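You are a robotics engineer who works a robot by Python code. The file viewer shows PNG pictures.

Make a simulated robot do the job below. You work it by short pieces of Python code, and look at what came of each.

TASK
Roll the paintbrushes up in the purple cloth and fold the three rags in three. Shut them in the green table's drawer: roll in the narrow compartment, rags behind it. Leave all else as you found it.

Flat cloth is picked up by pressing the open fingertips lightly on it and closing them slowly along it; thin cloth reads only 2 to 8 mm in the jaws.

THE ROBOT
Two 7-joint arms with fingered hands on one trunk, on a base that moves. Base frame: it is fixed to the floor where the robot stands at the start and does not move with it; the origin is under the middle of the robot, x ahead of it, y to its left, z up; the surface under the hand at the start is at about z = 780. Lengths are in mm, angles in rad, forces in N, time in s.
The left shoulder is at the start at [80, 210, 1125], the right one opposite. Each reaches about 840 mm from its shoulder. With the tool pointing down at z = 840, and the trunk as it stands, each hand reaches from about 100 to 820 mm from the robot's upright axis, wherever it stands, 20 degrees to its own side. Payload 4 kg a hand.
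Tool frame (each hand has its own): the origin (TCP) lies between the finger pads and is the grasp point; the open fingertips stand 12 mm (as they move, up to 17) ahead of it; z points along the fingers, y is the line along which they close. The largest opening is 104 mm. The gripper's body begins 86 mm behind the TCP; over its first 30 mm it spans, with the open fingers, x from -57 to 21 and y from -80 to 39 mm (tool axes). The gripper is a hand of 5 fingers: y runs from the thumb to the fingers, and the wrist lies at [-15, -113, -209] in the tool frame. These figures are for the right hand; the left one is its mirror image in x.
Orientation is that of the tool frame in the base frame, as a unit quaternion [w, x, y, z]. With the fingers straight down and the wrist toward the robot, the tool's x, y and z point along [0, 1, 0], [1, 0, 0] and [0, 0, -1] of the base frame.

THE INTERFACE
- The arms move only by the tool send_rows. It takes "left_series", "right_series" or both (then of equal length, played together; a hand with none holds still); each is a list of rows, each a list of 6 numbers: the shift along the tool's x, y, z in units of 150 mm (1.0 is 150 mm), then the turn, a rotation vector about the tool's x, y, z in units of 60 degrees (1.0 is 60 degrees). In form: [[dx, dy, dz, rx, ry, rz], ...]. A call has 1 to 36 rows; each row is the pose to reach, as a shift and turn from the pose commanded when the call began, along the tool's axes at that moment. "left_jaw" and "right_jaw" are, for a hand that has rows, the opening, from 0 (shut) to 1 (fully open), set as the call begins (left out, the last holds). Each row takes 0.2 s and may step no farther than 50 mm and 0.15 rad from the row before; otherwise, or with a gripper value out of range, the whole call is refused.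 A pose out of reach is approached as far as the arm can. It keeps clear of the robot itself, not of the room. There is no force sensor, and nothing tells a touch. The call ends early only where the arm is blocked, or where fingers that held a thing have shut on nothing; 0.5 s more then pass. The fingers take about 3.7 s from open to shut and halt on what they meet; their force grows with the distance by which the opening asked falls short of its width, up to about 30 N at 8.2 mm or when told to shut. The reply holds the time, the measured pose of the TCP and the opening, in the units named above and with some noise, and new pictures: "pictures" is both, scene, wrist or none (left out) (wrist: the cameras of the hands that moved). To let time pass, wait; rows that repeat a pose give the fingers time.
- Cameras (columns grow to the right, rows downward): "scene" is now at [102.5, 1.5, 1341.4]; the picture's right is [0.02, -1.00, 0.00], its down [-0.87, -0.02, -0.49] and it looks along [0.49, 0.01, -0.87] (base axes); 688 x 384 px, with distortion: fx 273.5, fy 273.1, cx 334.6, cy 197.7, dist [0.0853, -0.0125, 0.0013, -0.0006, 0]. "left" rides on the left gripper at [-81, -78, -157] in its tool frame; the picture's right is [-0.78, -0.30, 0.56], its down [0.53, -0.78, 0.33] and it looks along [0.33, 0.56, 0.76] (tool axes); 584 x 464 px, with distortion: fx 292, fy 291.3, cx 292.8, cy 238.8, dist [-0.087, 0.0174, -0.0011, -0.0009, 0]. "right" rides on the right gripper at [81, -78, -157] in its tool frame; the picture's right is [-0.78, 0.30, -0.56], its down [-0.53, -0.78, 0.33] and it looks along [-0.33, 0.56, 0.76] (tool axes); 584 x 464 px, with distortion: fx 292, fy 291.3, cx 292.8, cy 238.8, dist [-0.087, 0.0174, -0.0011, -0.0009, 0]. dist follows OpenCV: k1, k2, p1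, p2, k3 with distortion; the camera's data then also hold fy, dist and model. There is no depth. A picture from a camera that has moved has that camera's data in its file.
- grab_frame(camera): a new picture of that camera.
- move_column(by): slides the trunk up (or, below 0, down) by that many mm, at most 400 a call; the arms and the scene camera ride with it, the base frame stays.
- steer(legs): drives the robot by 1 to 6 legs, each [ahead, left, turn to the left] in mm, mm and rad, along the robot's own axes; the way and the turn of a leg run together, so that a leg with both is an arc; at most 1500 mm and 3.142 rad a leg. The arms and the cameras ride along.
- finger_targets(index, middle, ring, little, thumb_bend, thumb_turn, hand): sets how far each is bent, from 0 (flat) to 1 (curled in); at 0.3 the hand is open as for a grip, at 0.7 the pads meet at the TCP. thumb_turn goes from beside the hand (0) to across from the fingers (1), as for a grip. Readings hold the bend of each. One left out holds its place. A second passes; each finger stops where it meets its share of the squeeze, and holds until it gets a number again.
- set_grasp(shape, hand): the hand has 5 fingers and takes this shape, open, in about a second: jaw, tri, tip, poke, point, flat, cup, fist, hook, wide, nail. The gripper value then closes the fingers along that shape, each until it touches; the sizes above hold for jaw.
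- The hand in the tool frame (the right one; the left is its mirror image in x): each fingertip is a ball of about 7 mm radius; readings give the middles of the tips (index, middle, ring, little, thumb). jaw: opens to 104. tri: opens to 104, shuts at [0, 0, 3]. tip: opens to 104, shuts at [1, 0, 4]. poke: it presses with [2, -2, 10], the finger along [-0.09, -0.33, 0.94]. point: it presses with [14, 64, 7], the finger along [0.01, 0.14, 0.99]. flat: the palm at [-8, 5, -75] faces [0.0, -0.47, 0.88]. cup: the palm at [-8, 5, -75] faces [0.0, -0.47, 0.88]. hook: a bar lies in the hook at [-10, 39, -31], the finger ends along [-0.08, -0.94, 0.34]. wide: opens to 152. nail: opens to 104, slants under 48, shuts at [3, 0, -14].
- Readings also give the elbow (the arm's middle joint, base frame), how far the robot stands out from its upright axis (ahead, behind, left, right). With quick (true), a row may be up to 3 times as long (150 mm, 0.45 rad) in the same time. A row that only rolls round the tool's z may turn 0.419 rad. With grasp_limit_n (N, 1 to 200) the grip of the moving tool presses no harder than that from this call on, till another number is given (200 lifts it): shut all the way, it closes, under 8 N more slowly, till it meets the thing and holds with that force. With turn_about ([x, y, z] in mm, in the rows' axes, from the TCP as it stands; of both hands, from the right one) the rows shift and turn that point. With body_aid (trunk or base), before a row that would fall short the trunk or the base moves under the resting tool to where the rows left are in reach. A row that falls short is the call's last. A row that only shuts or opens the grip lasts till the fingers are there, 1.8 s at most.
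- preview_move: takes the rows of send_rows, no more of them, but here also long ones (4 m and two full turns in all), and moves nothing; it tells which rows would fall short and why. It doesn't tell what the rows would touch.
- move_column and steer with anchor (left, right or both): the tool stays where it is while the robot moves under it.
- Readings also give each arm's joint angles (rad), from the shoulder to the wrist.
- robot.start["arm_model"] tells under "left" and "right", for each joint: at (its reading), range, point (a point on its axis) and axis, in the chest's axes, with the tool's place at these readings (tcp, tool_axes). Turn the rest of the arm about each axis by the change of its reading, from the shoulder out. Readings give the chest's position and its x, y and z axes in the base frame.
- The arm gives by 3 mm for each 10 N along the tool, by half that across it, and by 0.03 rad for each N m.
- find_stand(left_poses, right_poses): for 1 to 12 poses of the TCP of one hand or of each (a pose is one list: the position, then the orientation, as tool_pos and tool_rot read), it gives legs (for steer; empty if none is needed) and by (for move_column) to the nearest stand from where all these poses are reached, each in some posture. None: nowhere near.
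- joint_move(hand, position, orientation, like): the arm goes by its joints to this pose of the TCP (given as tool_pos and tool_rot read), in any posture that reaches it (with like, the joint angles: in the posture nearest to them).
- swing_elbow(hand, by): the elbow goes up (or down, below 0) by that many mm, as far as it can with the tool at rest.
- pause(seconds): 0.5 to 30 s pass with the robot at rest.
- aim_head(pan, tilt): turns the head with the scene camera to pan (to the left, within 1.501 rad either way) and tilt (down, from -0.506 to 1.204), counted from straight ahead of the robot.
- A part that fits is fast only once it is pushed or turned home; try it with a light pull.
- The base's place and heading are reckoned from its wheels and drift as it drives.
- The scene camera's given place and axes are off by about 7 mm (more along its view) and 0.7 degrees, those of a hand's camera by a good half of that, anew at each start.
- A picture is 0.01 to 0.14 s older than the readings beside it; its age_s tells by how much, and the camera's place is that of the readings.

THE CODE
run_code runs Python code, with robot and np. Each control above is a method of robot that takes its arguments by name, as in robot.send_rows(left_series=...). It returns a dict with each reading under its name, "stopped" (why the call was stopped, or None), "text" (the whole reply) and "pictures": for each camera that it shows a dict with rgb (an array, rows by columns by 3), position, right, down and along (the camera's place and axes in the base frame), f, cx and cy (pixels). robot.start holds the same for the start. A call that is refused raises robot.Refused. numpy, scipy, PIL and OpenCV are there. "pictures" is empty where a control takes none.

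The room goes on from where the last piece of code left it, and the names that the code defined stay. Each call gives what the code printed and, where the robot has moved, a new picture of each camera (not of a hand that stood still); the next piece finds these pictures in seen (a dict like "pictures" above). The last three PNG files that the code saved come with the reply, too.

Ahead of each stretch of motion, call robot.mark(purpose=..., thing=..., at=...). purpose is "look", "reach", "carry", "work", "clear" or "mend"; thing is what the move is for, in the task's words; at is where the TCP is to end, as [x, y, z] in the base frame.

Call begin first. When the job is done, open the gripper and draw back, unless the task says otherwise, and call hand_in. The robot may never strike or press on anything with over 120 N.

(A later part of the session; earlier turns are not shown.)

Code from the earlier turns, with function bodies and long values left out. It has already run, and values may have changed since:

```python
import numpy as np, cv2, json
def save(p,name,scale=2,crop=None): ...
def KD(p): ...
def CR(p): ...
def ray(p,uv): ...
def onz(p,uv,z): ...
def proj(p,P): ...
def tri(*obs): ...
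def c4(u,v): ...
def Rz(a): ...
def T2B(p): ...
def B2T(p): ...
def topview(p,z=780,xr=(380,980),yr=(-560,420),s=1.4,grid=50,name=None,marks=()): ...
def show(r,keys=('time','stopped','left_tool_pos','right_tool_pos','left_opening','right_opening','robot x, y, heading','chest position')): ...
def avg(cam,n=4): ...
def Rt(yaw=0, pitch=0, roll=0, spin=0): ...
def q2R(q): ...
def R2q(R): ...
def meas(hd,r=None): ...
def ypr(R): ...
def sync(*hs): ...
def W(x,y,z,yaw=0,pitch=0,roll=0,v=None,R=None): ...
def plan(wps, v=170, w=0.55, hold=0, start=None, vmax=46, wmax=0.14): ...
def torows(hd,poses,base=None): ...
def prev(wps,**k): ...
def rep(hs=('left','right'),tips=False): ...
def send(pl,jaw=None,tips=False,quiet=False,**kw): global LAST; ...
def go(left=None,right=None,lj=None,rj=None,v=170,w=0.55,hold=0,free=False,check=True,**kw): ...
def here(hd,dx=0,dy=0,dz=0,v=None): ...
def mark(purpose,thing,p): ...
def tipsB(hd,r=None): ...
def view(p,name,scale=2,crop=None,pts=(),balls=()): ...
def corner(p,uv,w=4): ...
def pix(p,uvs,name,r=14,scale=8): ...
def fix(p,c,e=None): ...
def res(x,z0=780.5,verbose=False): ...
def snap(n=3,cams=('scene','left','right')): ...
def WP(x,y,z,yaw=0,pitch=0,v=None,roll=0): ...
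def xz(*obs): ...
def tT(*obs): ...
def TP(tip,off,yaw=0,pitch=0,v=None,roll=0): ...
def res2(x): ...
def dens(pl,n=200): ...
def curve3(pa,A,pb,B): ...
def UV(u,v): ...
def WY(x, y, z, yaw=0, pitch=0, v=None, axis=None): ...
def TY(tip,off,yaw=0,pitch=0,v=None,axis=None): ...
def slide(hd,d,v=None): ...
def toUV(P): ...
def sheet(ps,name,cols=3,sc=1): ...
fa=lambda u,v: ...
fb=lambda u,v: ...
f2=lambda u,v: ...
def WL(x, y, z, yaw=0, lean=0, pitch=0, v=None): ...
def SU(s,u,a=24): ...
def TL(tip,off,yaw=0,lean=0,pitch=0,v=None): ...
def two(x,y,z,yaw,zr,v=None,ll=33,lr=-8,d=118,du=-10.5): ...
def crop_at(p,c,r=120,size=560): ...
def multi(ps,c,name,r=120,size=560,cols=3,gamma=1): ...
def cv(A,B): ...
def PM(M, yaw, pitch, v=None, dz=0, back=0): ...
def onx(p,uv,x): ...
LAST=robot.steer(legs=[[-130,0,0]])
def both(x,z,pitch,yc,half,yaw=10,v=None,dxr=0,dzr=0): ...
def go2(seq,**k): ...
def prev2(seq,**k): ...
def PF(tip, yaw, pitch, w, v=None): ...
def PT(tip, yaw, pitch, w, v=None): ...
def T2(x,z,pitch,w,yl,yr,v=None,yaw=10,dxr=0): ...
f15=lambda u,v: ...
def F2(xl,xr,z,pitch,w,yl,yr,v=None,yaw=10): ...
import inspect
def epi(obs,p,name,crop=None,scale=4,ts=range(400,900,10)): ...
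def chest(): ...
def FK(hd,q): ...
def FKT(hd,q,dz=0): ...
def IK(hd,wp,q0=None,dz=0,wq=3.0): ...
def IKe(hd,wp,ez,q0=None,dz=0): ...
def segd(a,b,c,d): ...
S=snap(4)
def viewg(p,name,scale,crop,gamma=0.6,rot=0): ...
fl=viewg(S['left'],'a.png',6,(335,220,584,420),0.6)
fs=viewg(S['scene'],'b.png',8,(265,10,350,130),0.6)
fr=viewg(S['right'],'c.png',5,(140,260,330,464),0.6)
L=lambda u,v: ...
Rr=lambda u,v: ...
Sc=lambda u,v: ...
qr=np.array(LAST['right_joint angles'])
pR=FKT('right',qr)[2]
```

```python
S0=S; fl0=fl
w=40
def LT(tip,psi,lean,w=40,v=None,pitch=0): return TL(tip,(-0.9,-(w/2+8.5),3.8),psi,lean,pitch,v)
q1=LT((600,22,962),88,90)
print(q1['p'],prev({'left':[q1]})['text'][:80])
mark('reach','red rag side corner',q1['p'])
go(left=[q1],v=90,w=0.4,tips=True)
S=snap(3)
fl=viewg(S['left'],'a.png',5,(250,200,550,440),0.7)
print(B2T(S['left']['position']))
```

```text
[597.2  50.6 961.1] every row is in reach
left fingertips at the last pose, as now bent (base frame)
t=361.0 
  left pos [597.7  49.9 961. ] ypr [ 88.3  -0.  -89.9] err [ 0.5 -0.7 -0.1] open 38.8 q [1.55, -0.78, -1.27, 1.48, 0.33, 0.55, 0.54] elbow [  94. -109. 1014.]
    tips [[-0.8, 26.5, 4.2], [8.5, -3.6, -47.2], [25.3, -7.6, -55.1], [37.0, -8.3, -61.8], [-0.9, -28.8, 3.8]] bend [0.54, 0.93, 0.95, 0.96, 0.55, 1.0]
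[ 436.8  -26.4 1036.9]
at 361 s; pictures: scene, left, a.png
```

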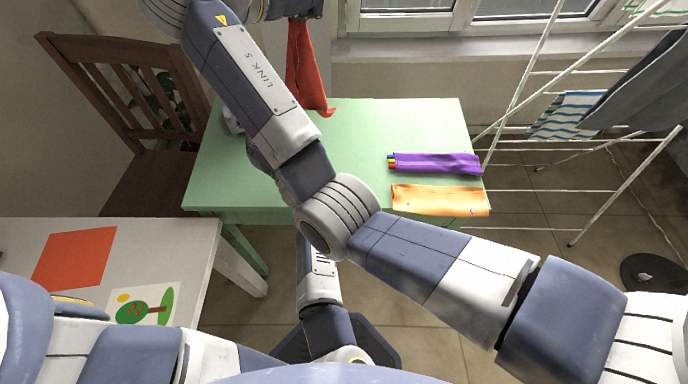

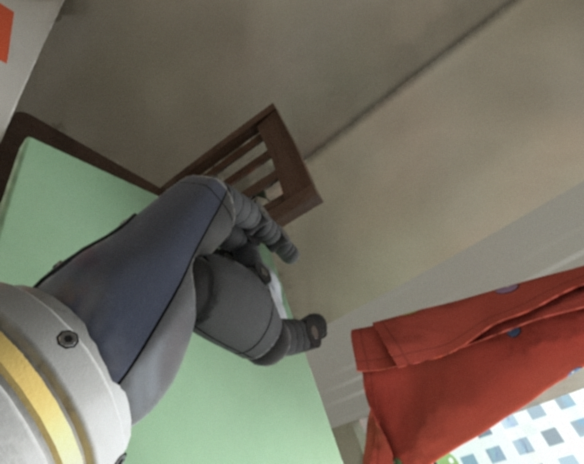

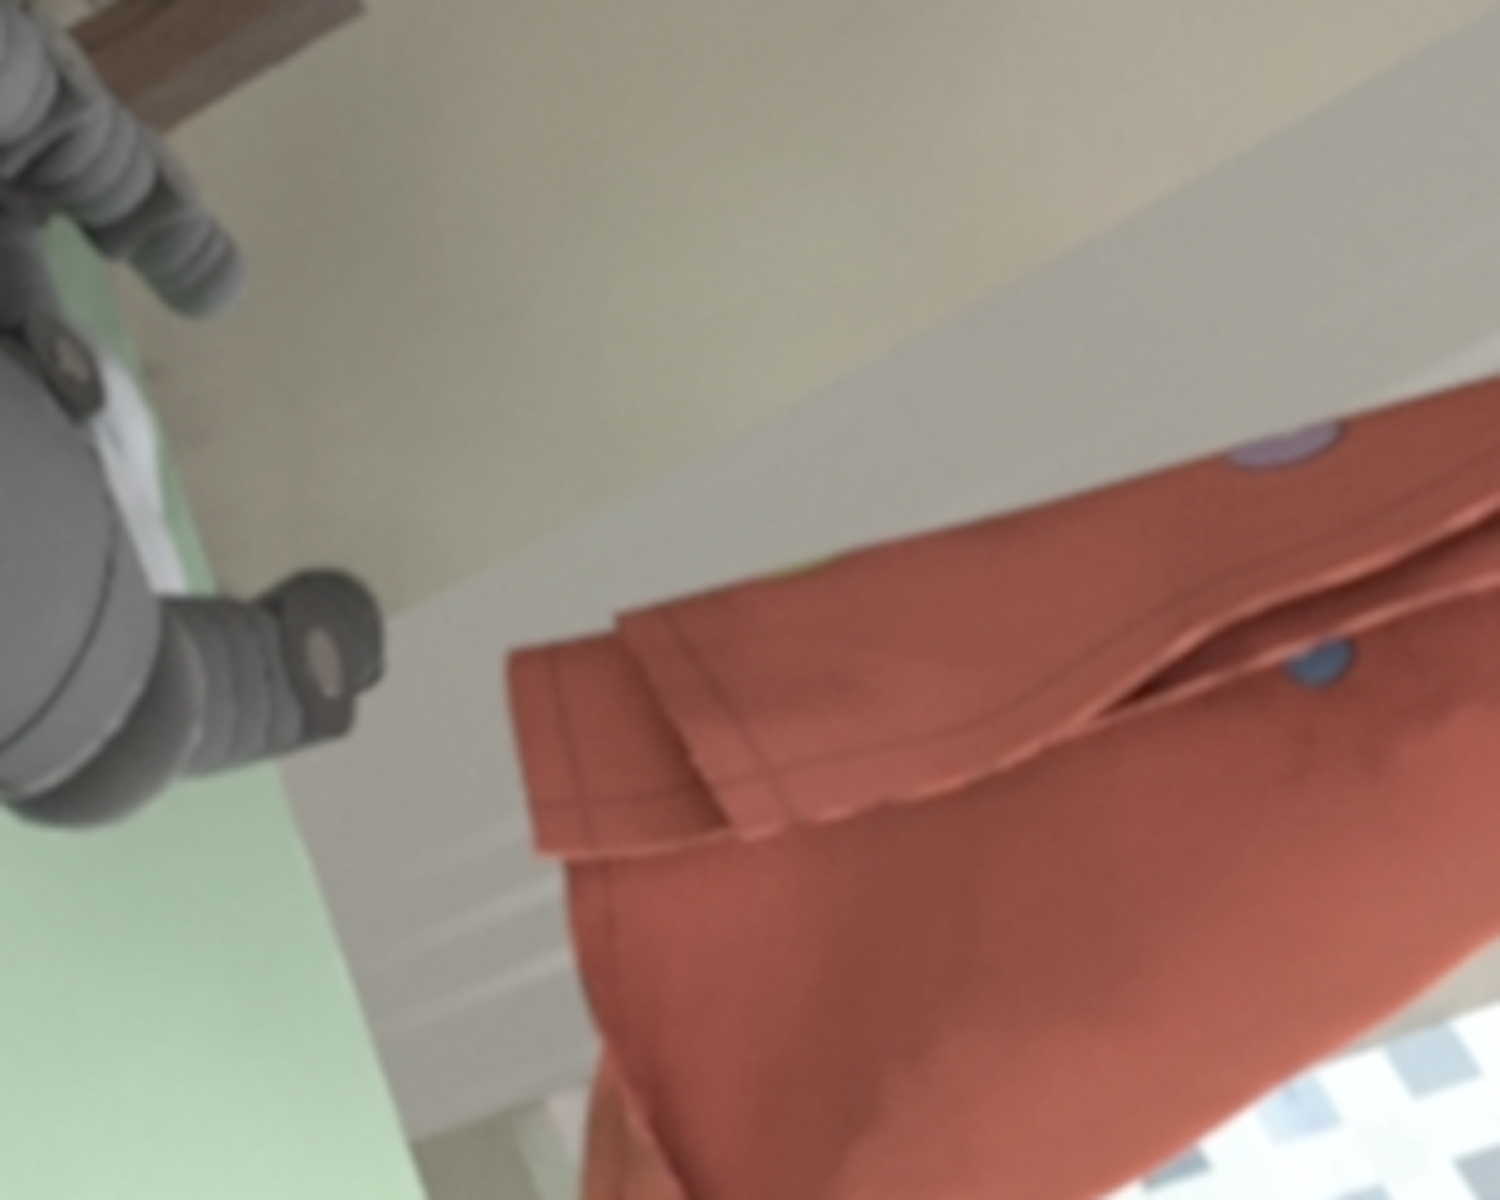

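```python
L0=lambda u,v:(S0['left'],fl0(u,v)); L=lambda u,v:(S['left'],fl(u,v))
print('A',tT(L0(395,828),L(745,840)),'A stitch',tT(L0(405,765),L(768,772)))
print('B',tT(L0(203,824),L(540,853)),'B stitch',tT(L0(222,765),L(582,802)))
print('hemA',tT(L0(180,462),L(617,615)),'hemB',tT(L0(95,545),L(508,652)))
print('purple',tT(L0(838,310),L(1285,440)))
epi([L(745,840),L(690,755),L(650,680),L(617,615),L(540,853),L(522,750)],S0['left'],'a.png',(335,280,450,380),scale=12,ts=range(150,300,5))
```

```text
A (array([626.5, -17.3, 986.9]), [2.0, 2.0]) A stitch (array([628.8, -11.3, 992.7]), [2.0, 2.0])
B (array([634.5,  -8.7, 959.5]), [1.5, 1.5]) B stitch (array([639. ,  -4.4, 965.9]), [1.9, 1.9])
hemA (array([682.2,  24.2, 970.8]), [1.1, 1.1]) hemB (array([669. ,  23.9, 955.6]), [0.6, 0.6])
purple (array([ 660.4,    0. , 1066.3]), [1.6, 1.6])
at 361 s; pictures: a.png
```

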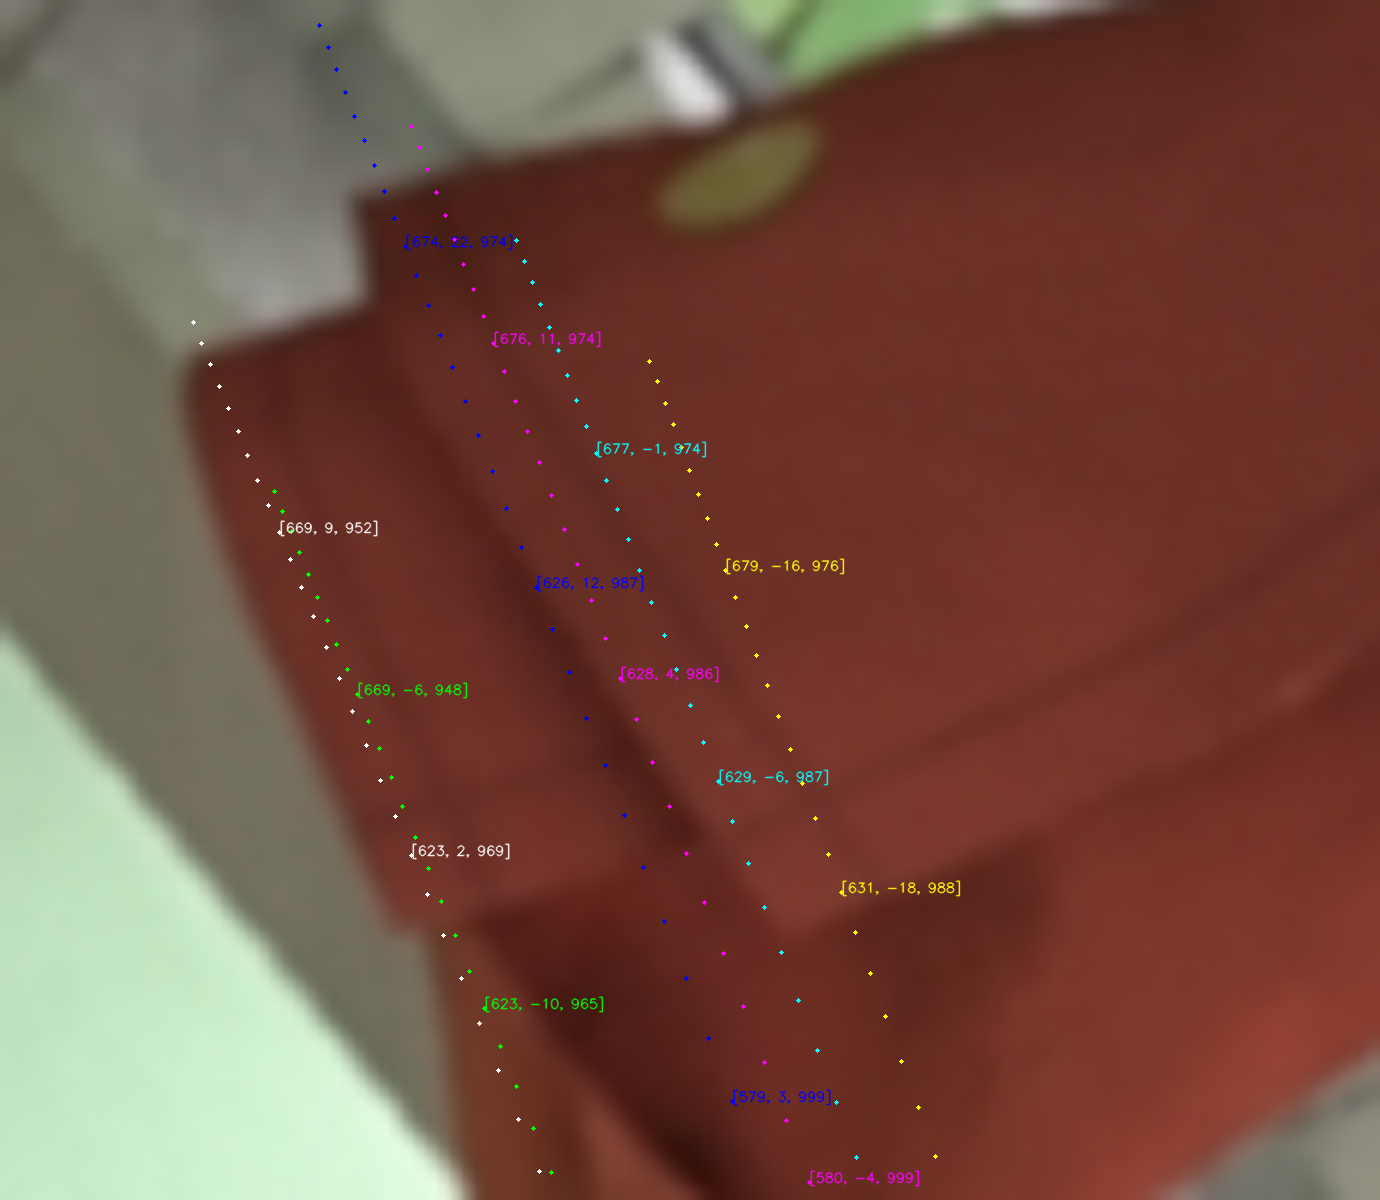

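```python
M=np.array([647,3.5,970.])
qa=TL(M+[-42,3,-2],(0,0,3.5),89,90,0,v=90); qb=TL(M,(0,0,3.5),90,90,0,v=60)
print(prev({'left':[qa,qb]})['text'][:60])
mark('reach','red rag side corner',qb['p'])
go(left=[qa,qb],tips=True)
S=snap(2,('left',))
fl=viewg(S['left'],'a.png',5,(200,180,500,420),0.7)
```

```text
every row is in reach
left fingertips at the last pose, as n
t=362.8 
  left pos [643.8   2.4 970. ] ypr [ 89.8  -0.1 -90.3] err [ 0.3 -1.1  0. ] open 38.8 q [1.76, -0.87, -1.45, 1.24, 0.26, 0.7, 0.49] elbow [ 142. -126. 1033.]
    tips [[-0.8, 26.5, 4.2], [8.5, -3.6, -47.2], [25.3, -7.6, -55.1], [37.0, -8.3, -61.8], [-0.9, -28.8, 3.8]] bend [0.54, 0.93, 0.95, 0.96, 0.55, 1.0]
at 363 s; pictures: scene, left, a.png
```

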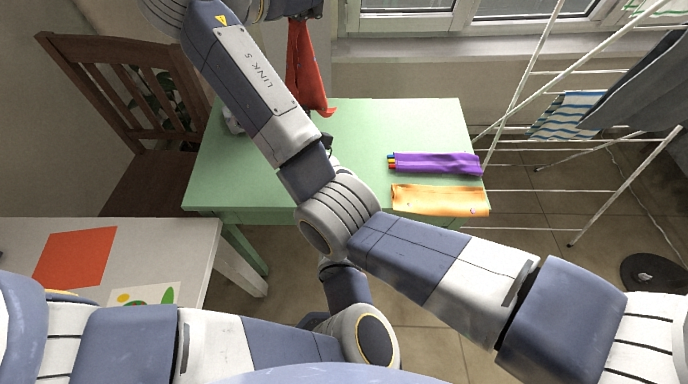

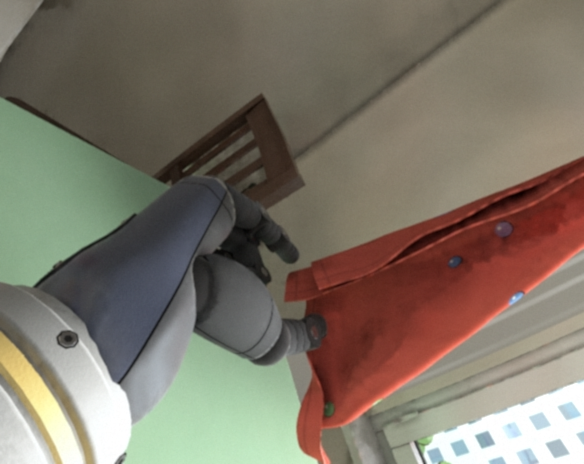

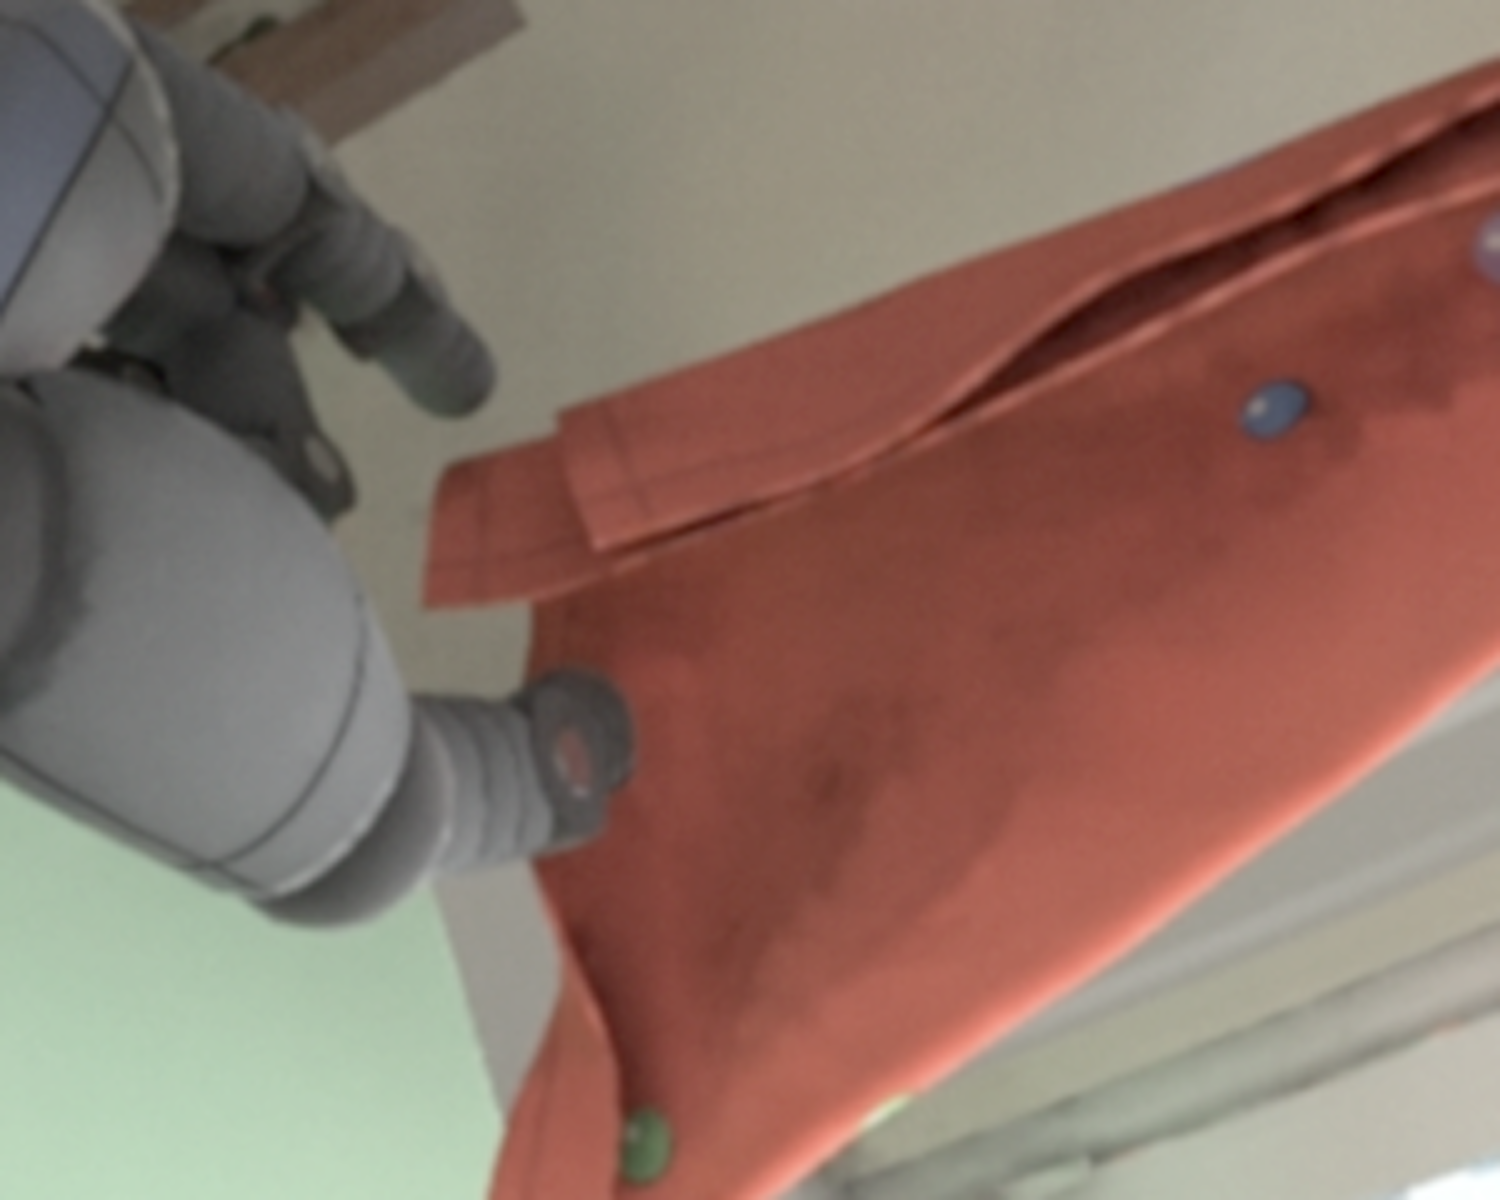

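```python
go(left=[here('left')],lj=0,hold=2,tips=True,grasp_limit_n=15)
S=snap(2,('left',))
fl=viewg(S['left'],'a.png',5,(200,180,500,420),0.7)
```

```text
t=365.6 
  left pos [643.8   2.9 970. ] ypr [ 89.8  -0.1 -90.3] err [ 0.3 -0.6  0. ] open 0.0 q [1.76, -0.87, -1.45, 1.24, 0.26, 0.7, 0.49] elbow [ 142. -126. 1033.]
    tips [[-2.9, -0.9, 3.8], [9.0, -4.5, -56.1], [24.9, -5.4, -63.3], [36.4, -7.2, -67.5], [-1.9, -10.1, 4.1]] bend [0.71, 0.99, 1.0, 1.0, 0.7, 1.0]
at 366 s; pictures: scene, left, a.png
```

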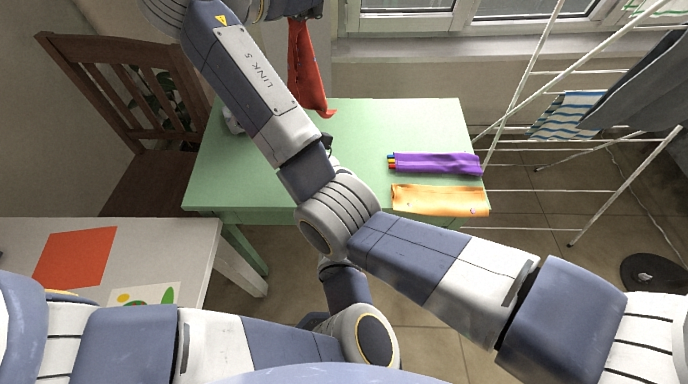

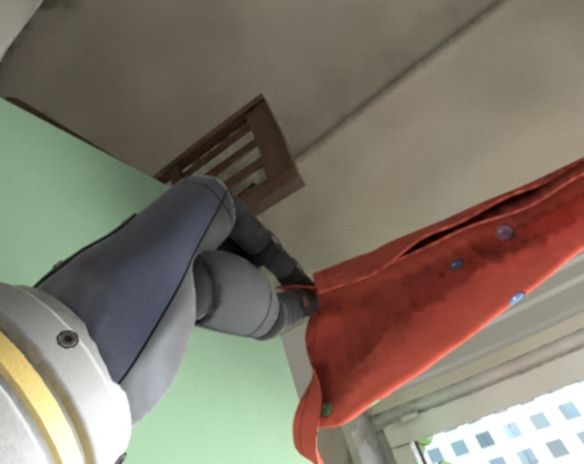

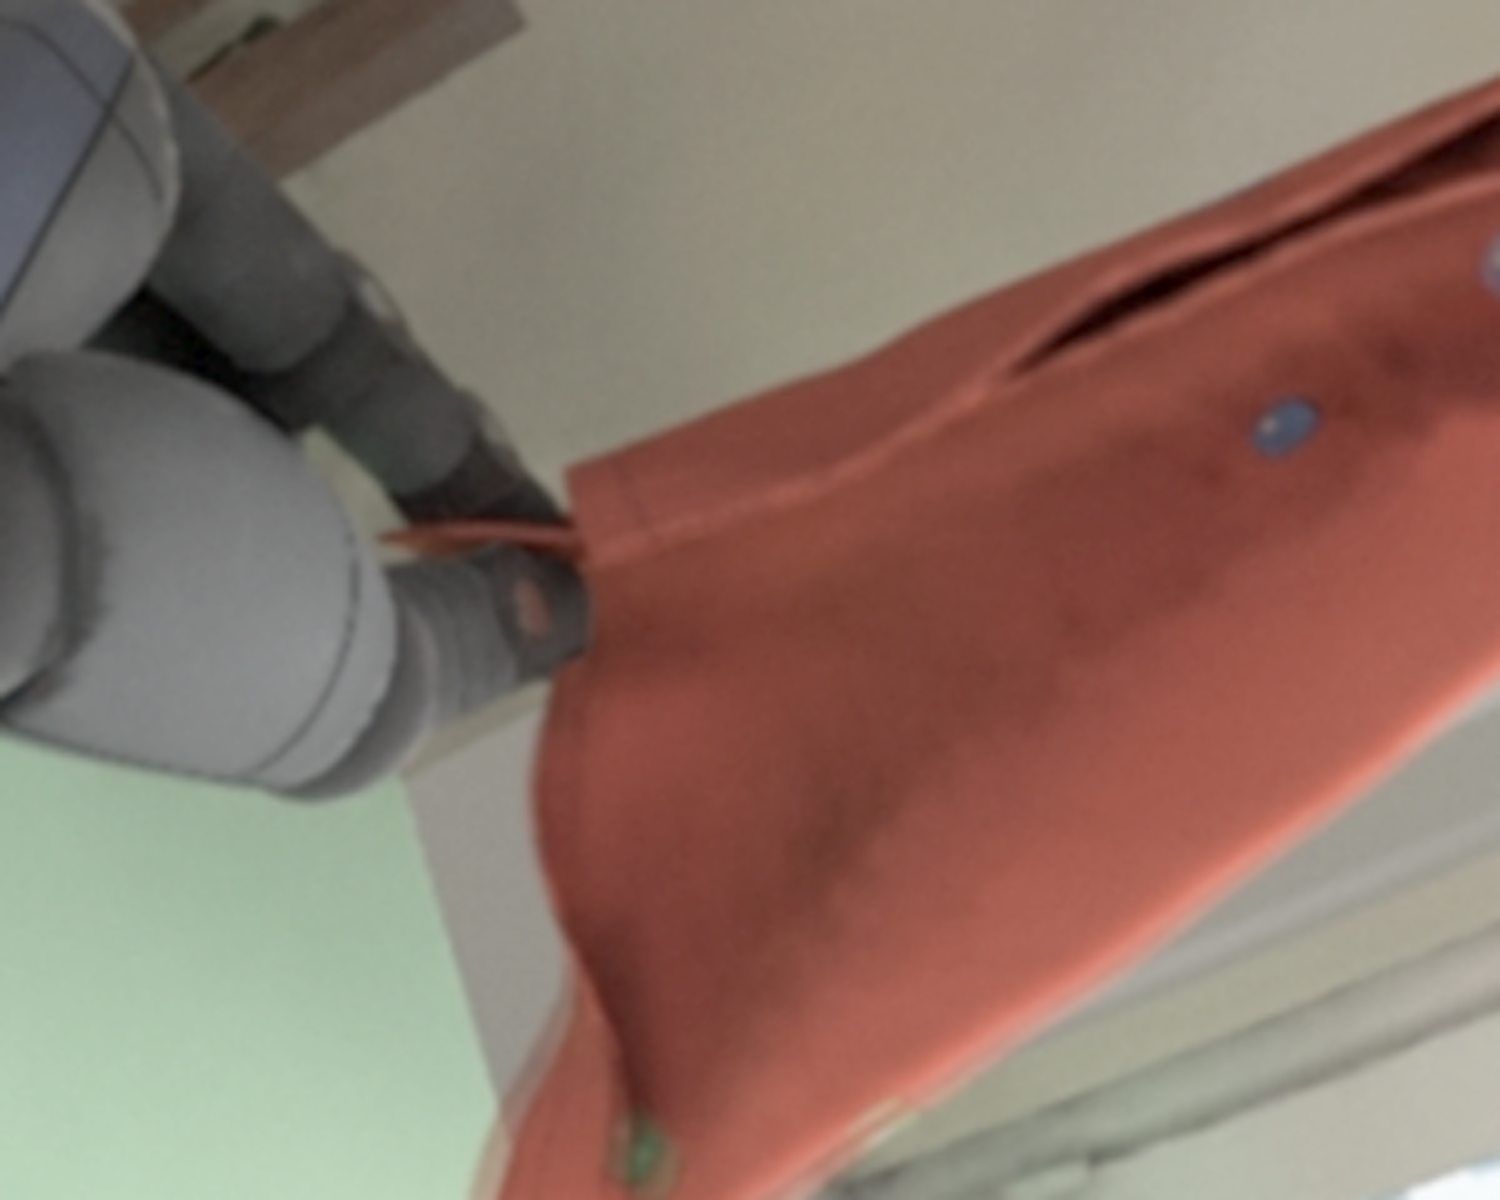

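```python
O3=(0,0,3.5)
la=TL((640,28,1000),O3,55,70,0); ra=TL((640,-85,1150),O3,-28,-25,-28)
lb=TL((620,25,1055),O3,15,35,-22); rb=TL((620,-150,1120),O3,10,-15,-42)
lc=TL((600,0,1090),O3,-10,0,-45); rc=TL((600,-187,1090),O3,38,0,-55)
wps={'left':[la,lb,lc],'right':[ra,rb,rc]}
pl=plan(wps,v=120,w=0.5)
print([round(np.linalg.norm(a[0]+a[1]@O3-b[0]-b[1]@O3)) for a,b in zip(pl['left'],pl['right'])])
t=prev(wps)['text']; print(t[:200])
if t.startswith('every row'):
    mark('work','red rag',lc['p'])
    go(left=[la,lb,lc],right=[ra,rb,rc],v=120,w=0.5,tips=True)
```

```text
[198, 196, 194, 193, 191, 190, 188, 186, 185, 183, 182, 182, 182, 183, 184, 186, 188, 189, 189, 189, 188, 187, 187]
left hand would fall short: row 7, 8, 9, 10, 11, 12, 13, 14, 15, 16, 17, 18, 19, 20, 21 (row 7: joint 1, 5 at its end (1 is at the shoulder); short by 3.0 mm and 0.052 rad; another posture of the arm
at 366 s; pictures: scene
```

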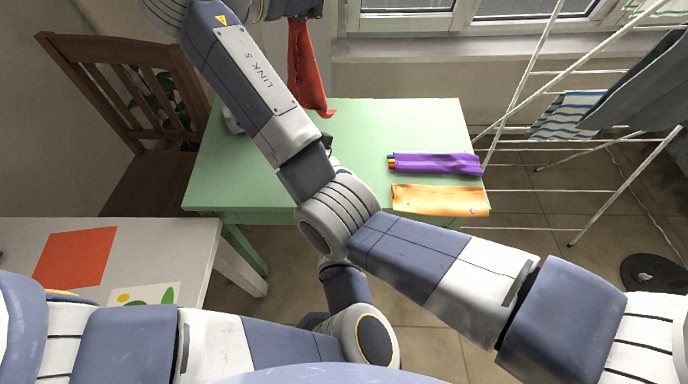

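```python
print(t[:700])
def tryp(Ls,Rs,**k):
    wps={'left':Ls,'right':Rs}; pl=plan(wps,v=120,w=0.5)
    d=[np.linalg.norm(a[0]+a[1]@O3-b[0]-b[1]@O3) for a,b in zip(pl['left'],pl['right'])]
    t=prev(wps,v=120,w=0.5)['text']; print(len(d),round(min(d)),round(max(d)),t[:260].replace('\n',' ')); return t.startswith('every row')
for x0 in (570,590):
    Ls=[TL((x0+15,25,962),O3,86,90,0),TL((x0,65,980),O3,55,80,0),TL((x0,60,990),O3,15,70,0),TL((590,30,1045),O3,-5,35,-22),lc]
    Rs=[TL((x0+25,-35,1150),O3,-48,-25,-28),TL((x0+10,-50,1135),O3,-28,-25,-28),TL((x0+10,-90,1108),O3,-5,-22,-32),TL((595,-150,1095),O3,18,-12,-44),rc]
    ok=tryp(Ls,Rs)
```

```text
left hand would fall short: row 7, 8, 9, 10, 11, 12, 13, 14, 15, 16, 17, 18, 19, 20, 21 (row 7: joint 1, 5 at its end (1 is at the shoulder); short by 3.0 mm and 0.052 rad; another posture of the arm reaches the last pose; with body_aid the robot looks for a place from which the rows are in reach)
left fingertips at the last pose, as now bent (base frame): [[573.0, 172.0, 1090.0], [527.0, 178.0, 1131.0], [518.0, 193.0, 1136.0], [513.0, 204.0, 1139.0], [566.0, 173.0, 1082.0]]
right fingertips at the last pose, as now bent (base frame): [[627.0, 2.0, 1095.0], [603.0, -51.0, 1126.0], [612.0, -66.0, 1128.0], [619.0, -77.0, 1129.0], [623.0, -7.0, 1085.0]]
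30 187 200 every row is in reach left fingertips at the last pose, as now bent (base frame): [[573.0, 172.0, 1090.0], [527.0, 178.0, 1131.0], [518.0, 193.0, 1136.0], [513.0, 204.0, 1139.0], [566.0, 173.0, 1082.0]] right fingertips at the last pose, as now bent (base fram
30 187 199 every row is in reach left fingertips at the last pose, as now bent (base frame): [[573.0, 172.0, 1090.0], [527.0, 178.0, 1131.0], [518.0, 193.0, 1136.0], [513.0, 204.0, 1139.0], [566.0, 173.0, 1082.0]] right fingertips at the last pose, as now bent (base fram
at 366 s; pictures: scene
```

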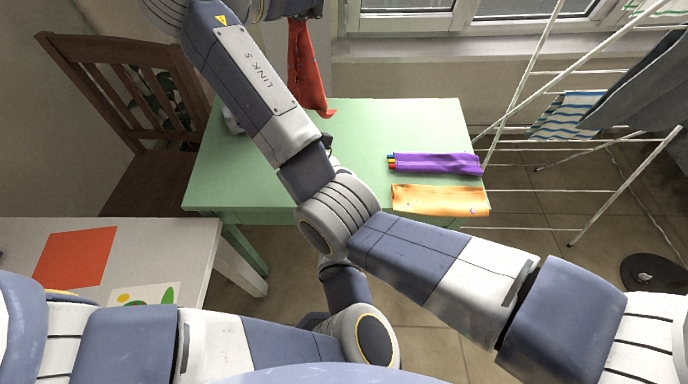

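```python
mark('work','red rag',lc['p'])
go(left=Ls,right=Rs,v=120,w=0.5,tips=True)
S=snap(2)
fh=multi([S['scene'],S['right'],S['left']],(610,-95,1010),'a.png',r=200,size=600,cols=3)
```

```text
t=374.1 
  left pos [ 597.3   -0.3 1093.1] ypr [-10.2 -45.1   0.1] err [-0.2 -0.7  0.6] open 0.0 q [0.83, 0.68, -1.29, 2.09, -0.1, -0.98, 0.73] elbow [229. 254. 988.]
    tips [[-2.9, 0.1, 3.0], [8.9, -3.9, -58.0], [25.5, -4.8, -66.1], [36.9, -4.8, -71.1], [3.8, -7.3, 3.0]] bend [0.71, 1.0, 1.0, 1.0, 0.7, 1.0]
  right pos [ 594.8 -187.9 1093.4] ypr [ 37.9 -55.1  -0.3] err [-2.9  0.8  1.4] open 0.0 q [-0.15, 0.29, 0.29, 1.91, 1.02, -0.97, -0.83] elbow [ 185. -300.  931.]
    tips [[2.5, 5.6, 4.8], [-9.6, -1.8, -58.5], [-25.1, -4.0, -66.2], [-36.2, -5.9, -69.9], [0.3, -7.6, 3.3]] bend [0.68, 1.0, 1.0, 1.0, 0.7, 1.0]
at 374 s; pictures: scene, right, left, a.png
```

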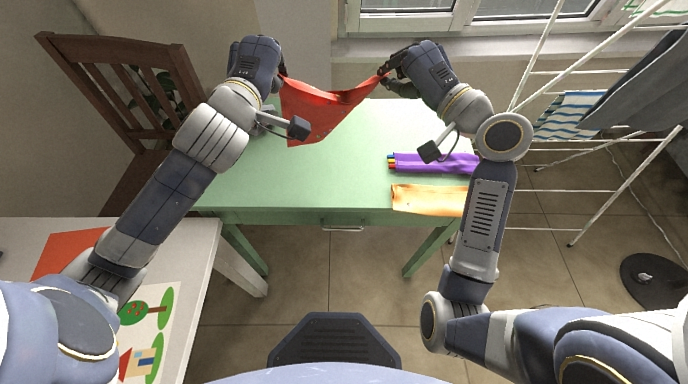

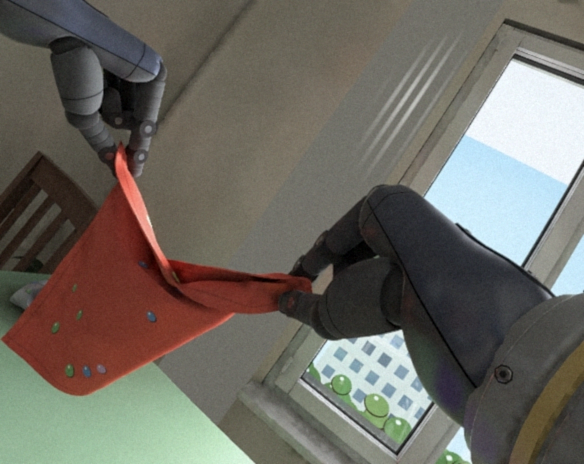

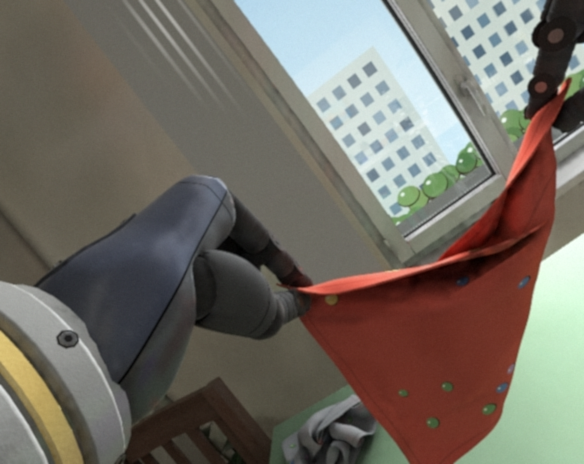

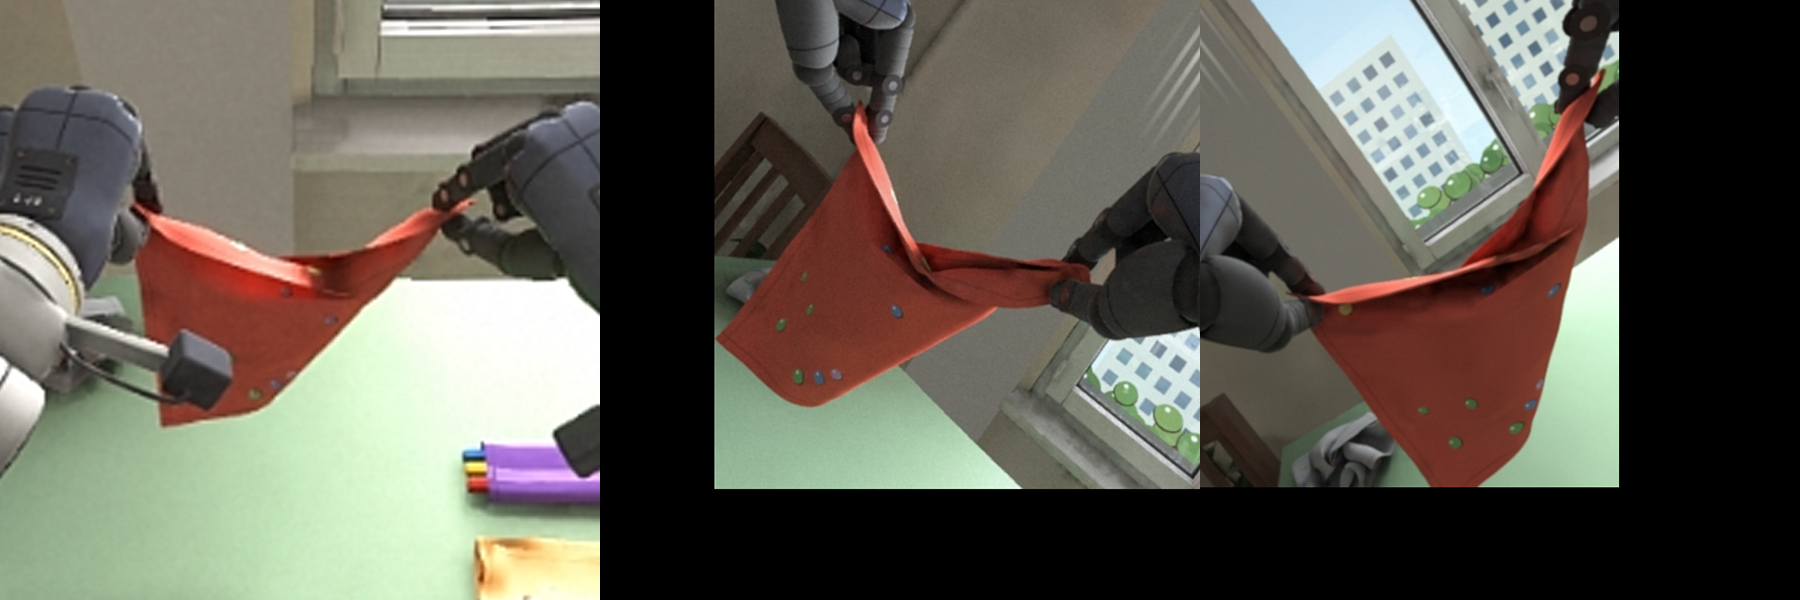

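```python
for yaw,lean,pitch in ((-30,-30,-5),(-30,-25,-10),(-25,-20,-10),(-35,-35,0)):
    l1=TL((600,-10,1118),O3,yaw,lean,pitch); r1=TL((560,-135,985),O3,25,-50,-20)
    q,e,pL=IK('left',l1); d=l1['R']@np.array([-1,0,1])/2**.5
    print(yaw,lean,pitch,q.round(2),round(e,1),pL[3].round(),pL[5].round(),'diag',d.round(2))
    tryp([l1],[r1])
```

```text
-30 -30 -5 [ 0.4  1.3 -1.1  1.7  0.6 -1.7  0.3] 0.0 [ 383.  226. 1145.] [ 441.  -26. 1299.] diag [-0.1 -0.3 -1. ]
10 171 187 every row is in reach left fingertips at the last pose, as now bent (base frame): [[576.0, 162.0, 1117.0], [563.0, 144.0, 1175.0], [562.0, 155.0, 1190.0], [563.0, 163.0, 1200.0], [569.0, 170.0, 1120.0]] right fingertips at the last pose, as now bent (base fram
-30 -25 -10 [ 0.4  1.3 -1.1  1.8  0.6 -1.6  0.3] 0.0 [ 370.  243. 1133.] [ 435.   -3. 1294.] diag [-0.  -0.4 -0.9]
10 171 187 every row is in reach left fingertips at the last pose, as now bent (base frame): [[576.0, 162.0, 1117.0], [559.0, 151.0, 1176.0], [558.0, 163.0, 1190.0], [558.0, 171.0, 1199.0], [569.0, 170.0, 1119.0]] right fingertips at the last pose, as now bent (base fram
-25 -20 -10 [ 0.4  1.3 -1.   1.8  0.6 -1.6  0.4] 0.0 [ 372.  238. 1131.] [ 442.   -1. 1300.] diag [-0.  -0.5 -0.9]
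10 171 187 every row is in reach left fingertips at the last pose, as now bent (base frame): [[576.0, 162.0, 1118.0], [561.0, 154.0, 1177.0], [559.0, 167.0, 1190.0], [559.0, 177.0, 1199.0], [569.0, 170.0, 1119.0]] right fingertips at the last pose, as now bent (base fram
-35 -35 0 [ 0.3  1.4 -1.1  1.7  0.6 -1.7  0.2] 0.0 [ 387.  222. 1155.] [ 444.  -35. 1301.] diag [-0.1 -0.1 -1. ]
10 171 187 every row is in reach left fingertips at the last pose, as now bent (base frame): [[576.0, 162.0, 1117.0], [565.0, 139.0, 1174.0], [566.0, 148.0, 1189.0], [568.0, 155.0, 1200.0], [570.0, 170.0, 1121.0]] right fingertips at the last pose, as now bent (base fram
at 374 s; pictures: scene
```

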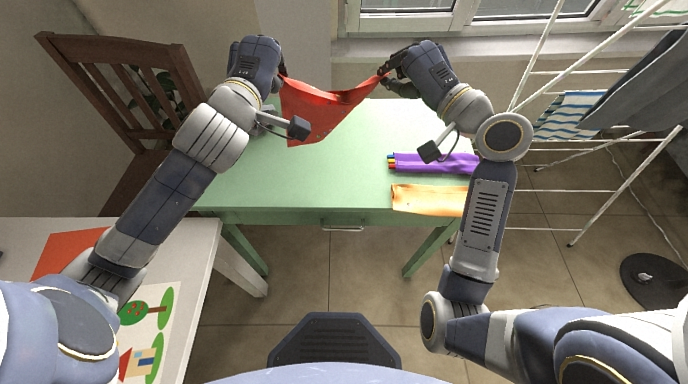

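```python
l1=TL((605,-10,1125),O3,-28,-25,-8); r1=TL((568,-135,990),O3,25,-50,-20)
r2=TL((535,-195,935),O3,15,-78,0)
mark('mend','red rag corner',r1['p'])
go(left=[l1],right=[r1],v=120,w=0.5,quiet=True)
go(right=[here('right')],rj=36,hold=1,quiet=True)
go(right=[here('right',-8,-35,-5,v=90),r2],v=120,tips=True)
```

```text
t=380.8 
  right pos [ 533.3 -197.9  936.8] ypr [14.6  0.2 78. ] err [-2.6  0.5  1.1] open 35.0 q [-0.02, 0.34, 0.45, 1.3, 1.26, -1.59, -0.09] elbow [ 201. -305.  936.]
    tips [[-0.4, 24.8, 4.0], [-9.5, -4.0, -47.2], [-25.0, -7.2, -55.0], [-35.9, -8.3, -61.8], [-0.7, -25.8, 3.2]] bend [0.55, 0.93, 0.95, 0.96, 0.56, 1.0]
at 381 s; pictures: scene, right, left
```

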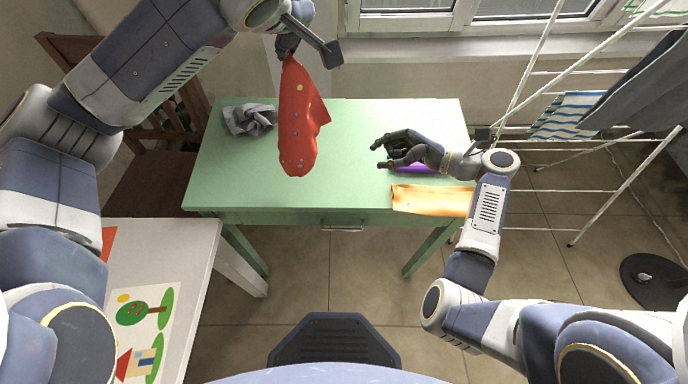

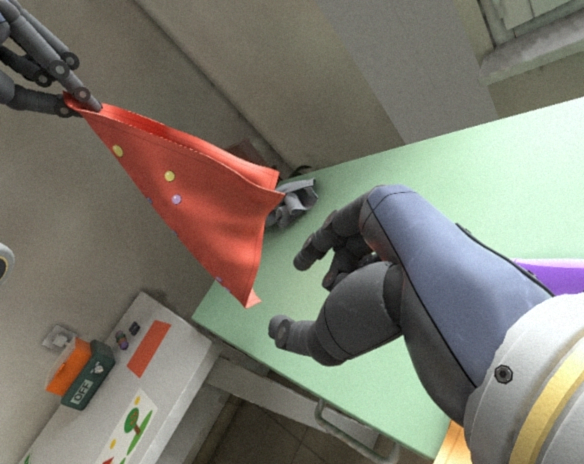

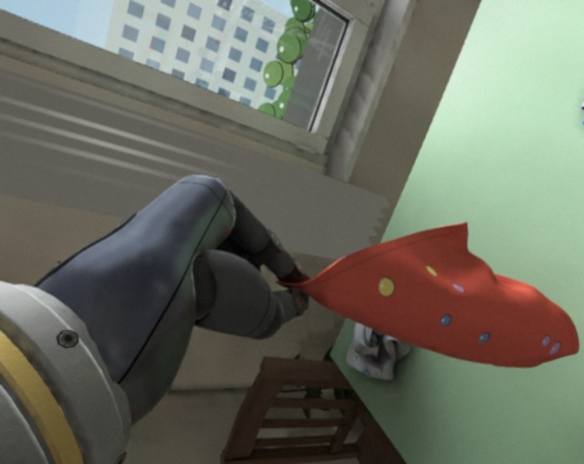

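```python
S=snap(2)
fh=multi([S['scene'],S['right'],S['left']],(600,-40,950),'a.png',r=190,size=600,cols=3)
```

```text
at 384 s; pictures: a.png
```

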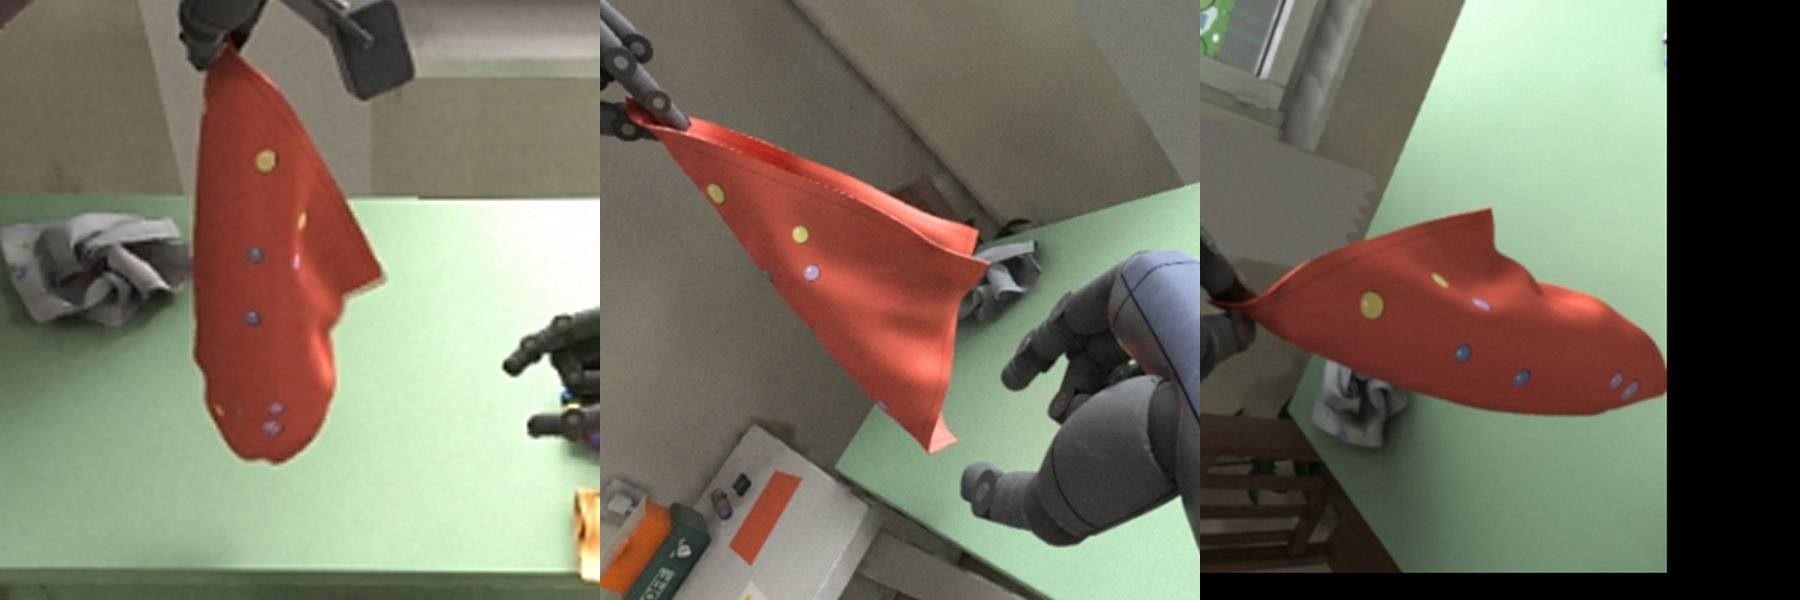

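```python
S=snap(2)
X,e=tT(fh(383,277),fh(990,264),fh(1490,209)); print(X,e)
fh=multi([S['scene'],S['right'],S['left']],X,'a.png',r=70,size=600,cols=3)
```

```text
[644.2 -93.1 932. ] [3.6, 1.6, 3.9]
at 384 s; pictures: a.png
```

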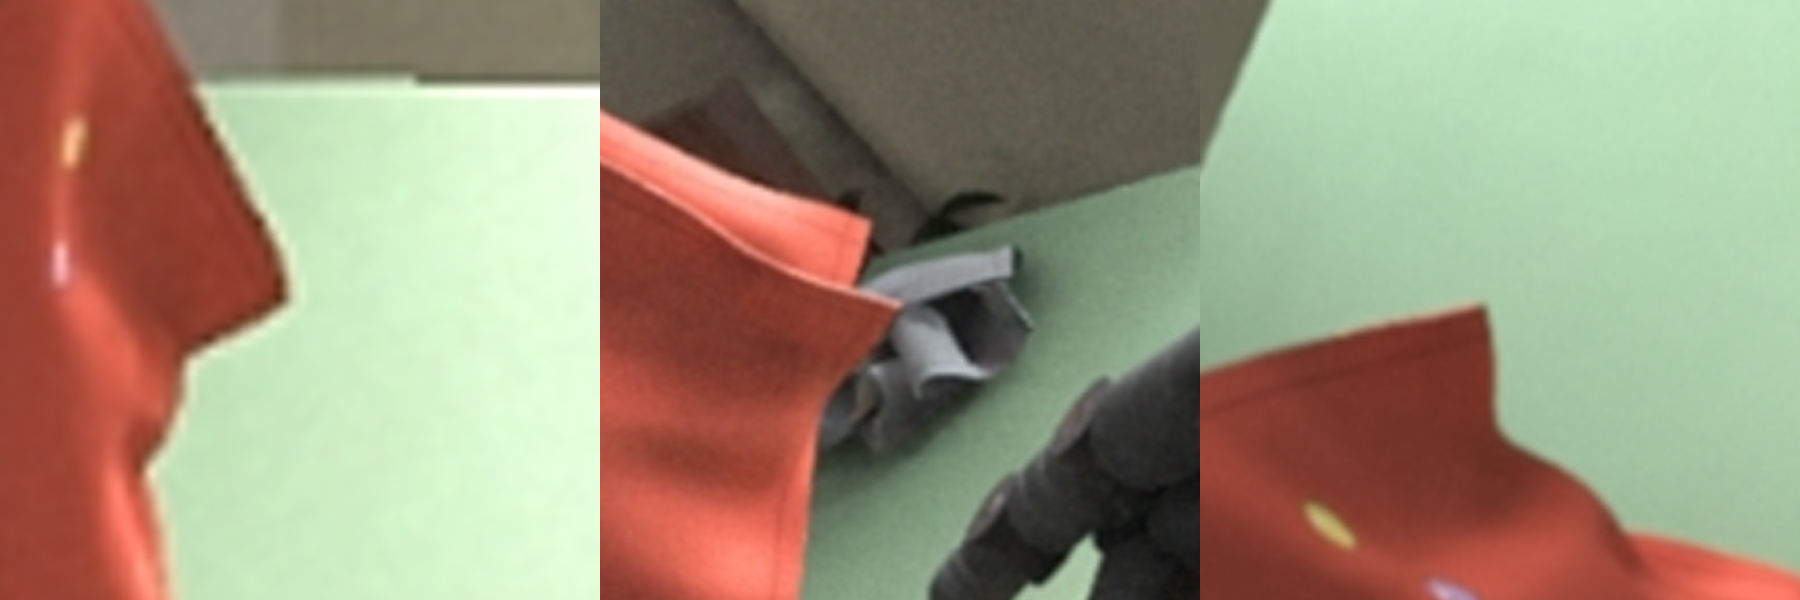

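```python
C,e=tT(fh(290,298),fh(902,305),fh(1485,306)); print('C',C,e)
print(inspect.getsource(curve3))
def edge3(obsA,polyB):
    # for each click in picture A: the point of its sight line that falls on a polyline in picture B
    pB=polyB[0][0]; P=np.array([o[1] for o in polyB]); P=np.vstack([np.linspace(a,b,30) for a,b in zip(P[:-1],P[1:])]); out=[]
    for o in obsA:
        d=ray(o[0],o[1])[0]; ts=np.arange(100,900,0.5); X=o[0]['position']+ts[:,None]*d
        uv=proj(pB,X); D=np.linalg.norm(uv[:,None]-P[None],axis=2).min(1); i=D.argmin(); out.append((B2T(X[i]).round(1),round(D[i],1)))
    return out
print('top edge',edge3([fh(280,255),fh(258,212),fh(225,140),fh(195,80)],[fh(902,305),fh(830,285),fh(760,255),fh(690,205),fh(600,160)]))
print('hem',edge3([fh(255,320),fh(220,340),fh(187,358)],[fh(902,305),fh(870,350),fh(828,395),fh(815,450),fh(803,600)]))
print('D',tT(fh(870,220),fh(150,200)))
```

```text
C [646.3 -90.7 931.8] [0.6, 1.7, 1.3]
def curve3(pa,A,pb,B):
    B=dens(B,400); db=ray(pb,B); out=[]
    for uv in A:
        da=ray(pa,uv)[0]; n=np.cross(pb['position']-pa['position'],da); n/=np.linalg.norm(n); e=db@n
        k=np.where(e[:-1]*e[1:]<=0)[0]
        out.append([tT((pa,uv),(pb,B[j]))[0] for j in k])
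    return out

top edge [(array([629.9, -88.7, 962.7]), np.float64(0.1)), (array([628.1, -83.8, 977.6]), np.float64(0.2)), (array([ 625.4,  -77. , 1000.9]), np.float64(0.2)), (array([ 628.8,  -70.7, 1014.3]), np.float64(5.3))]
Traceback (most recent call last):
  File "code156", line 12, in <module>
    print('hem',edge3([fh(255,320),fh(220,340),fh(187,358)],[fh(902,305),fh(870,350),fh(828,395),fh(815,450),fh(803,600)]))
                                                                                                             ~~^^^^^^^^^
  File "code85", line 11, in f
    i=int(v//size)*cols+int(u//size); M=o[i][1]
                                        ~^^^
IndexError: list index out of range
at 384 s; pictures: none, as the robot has not moved
```

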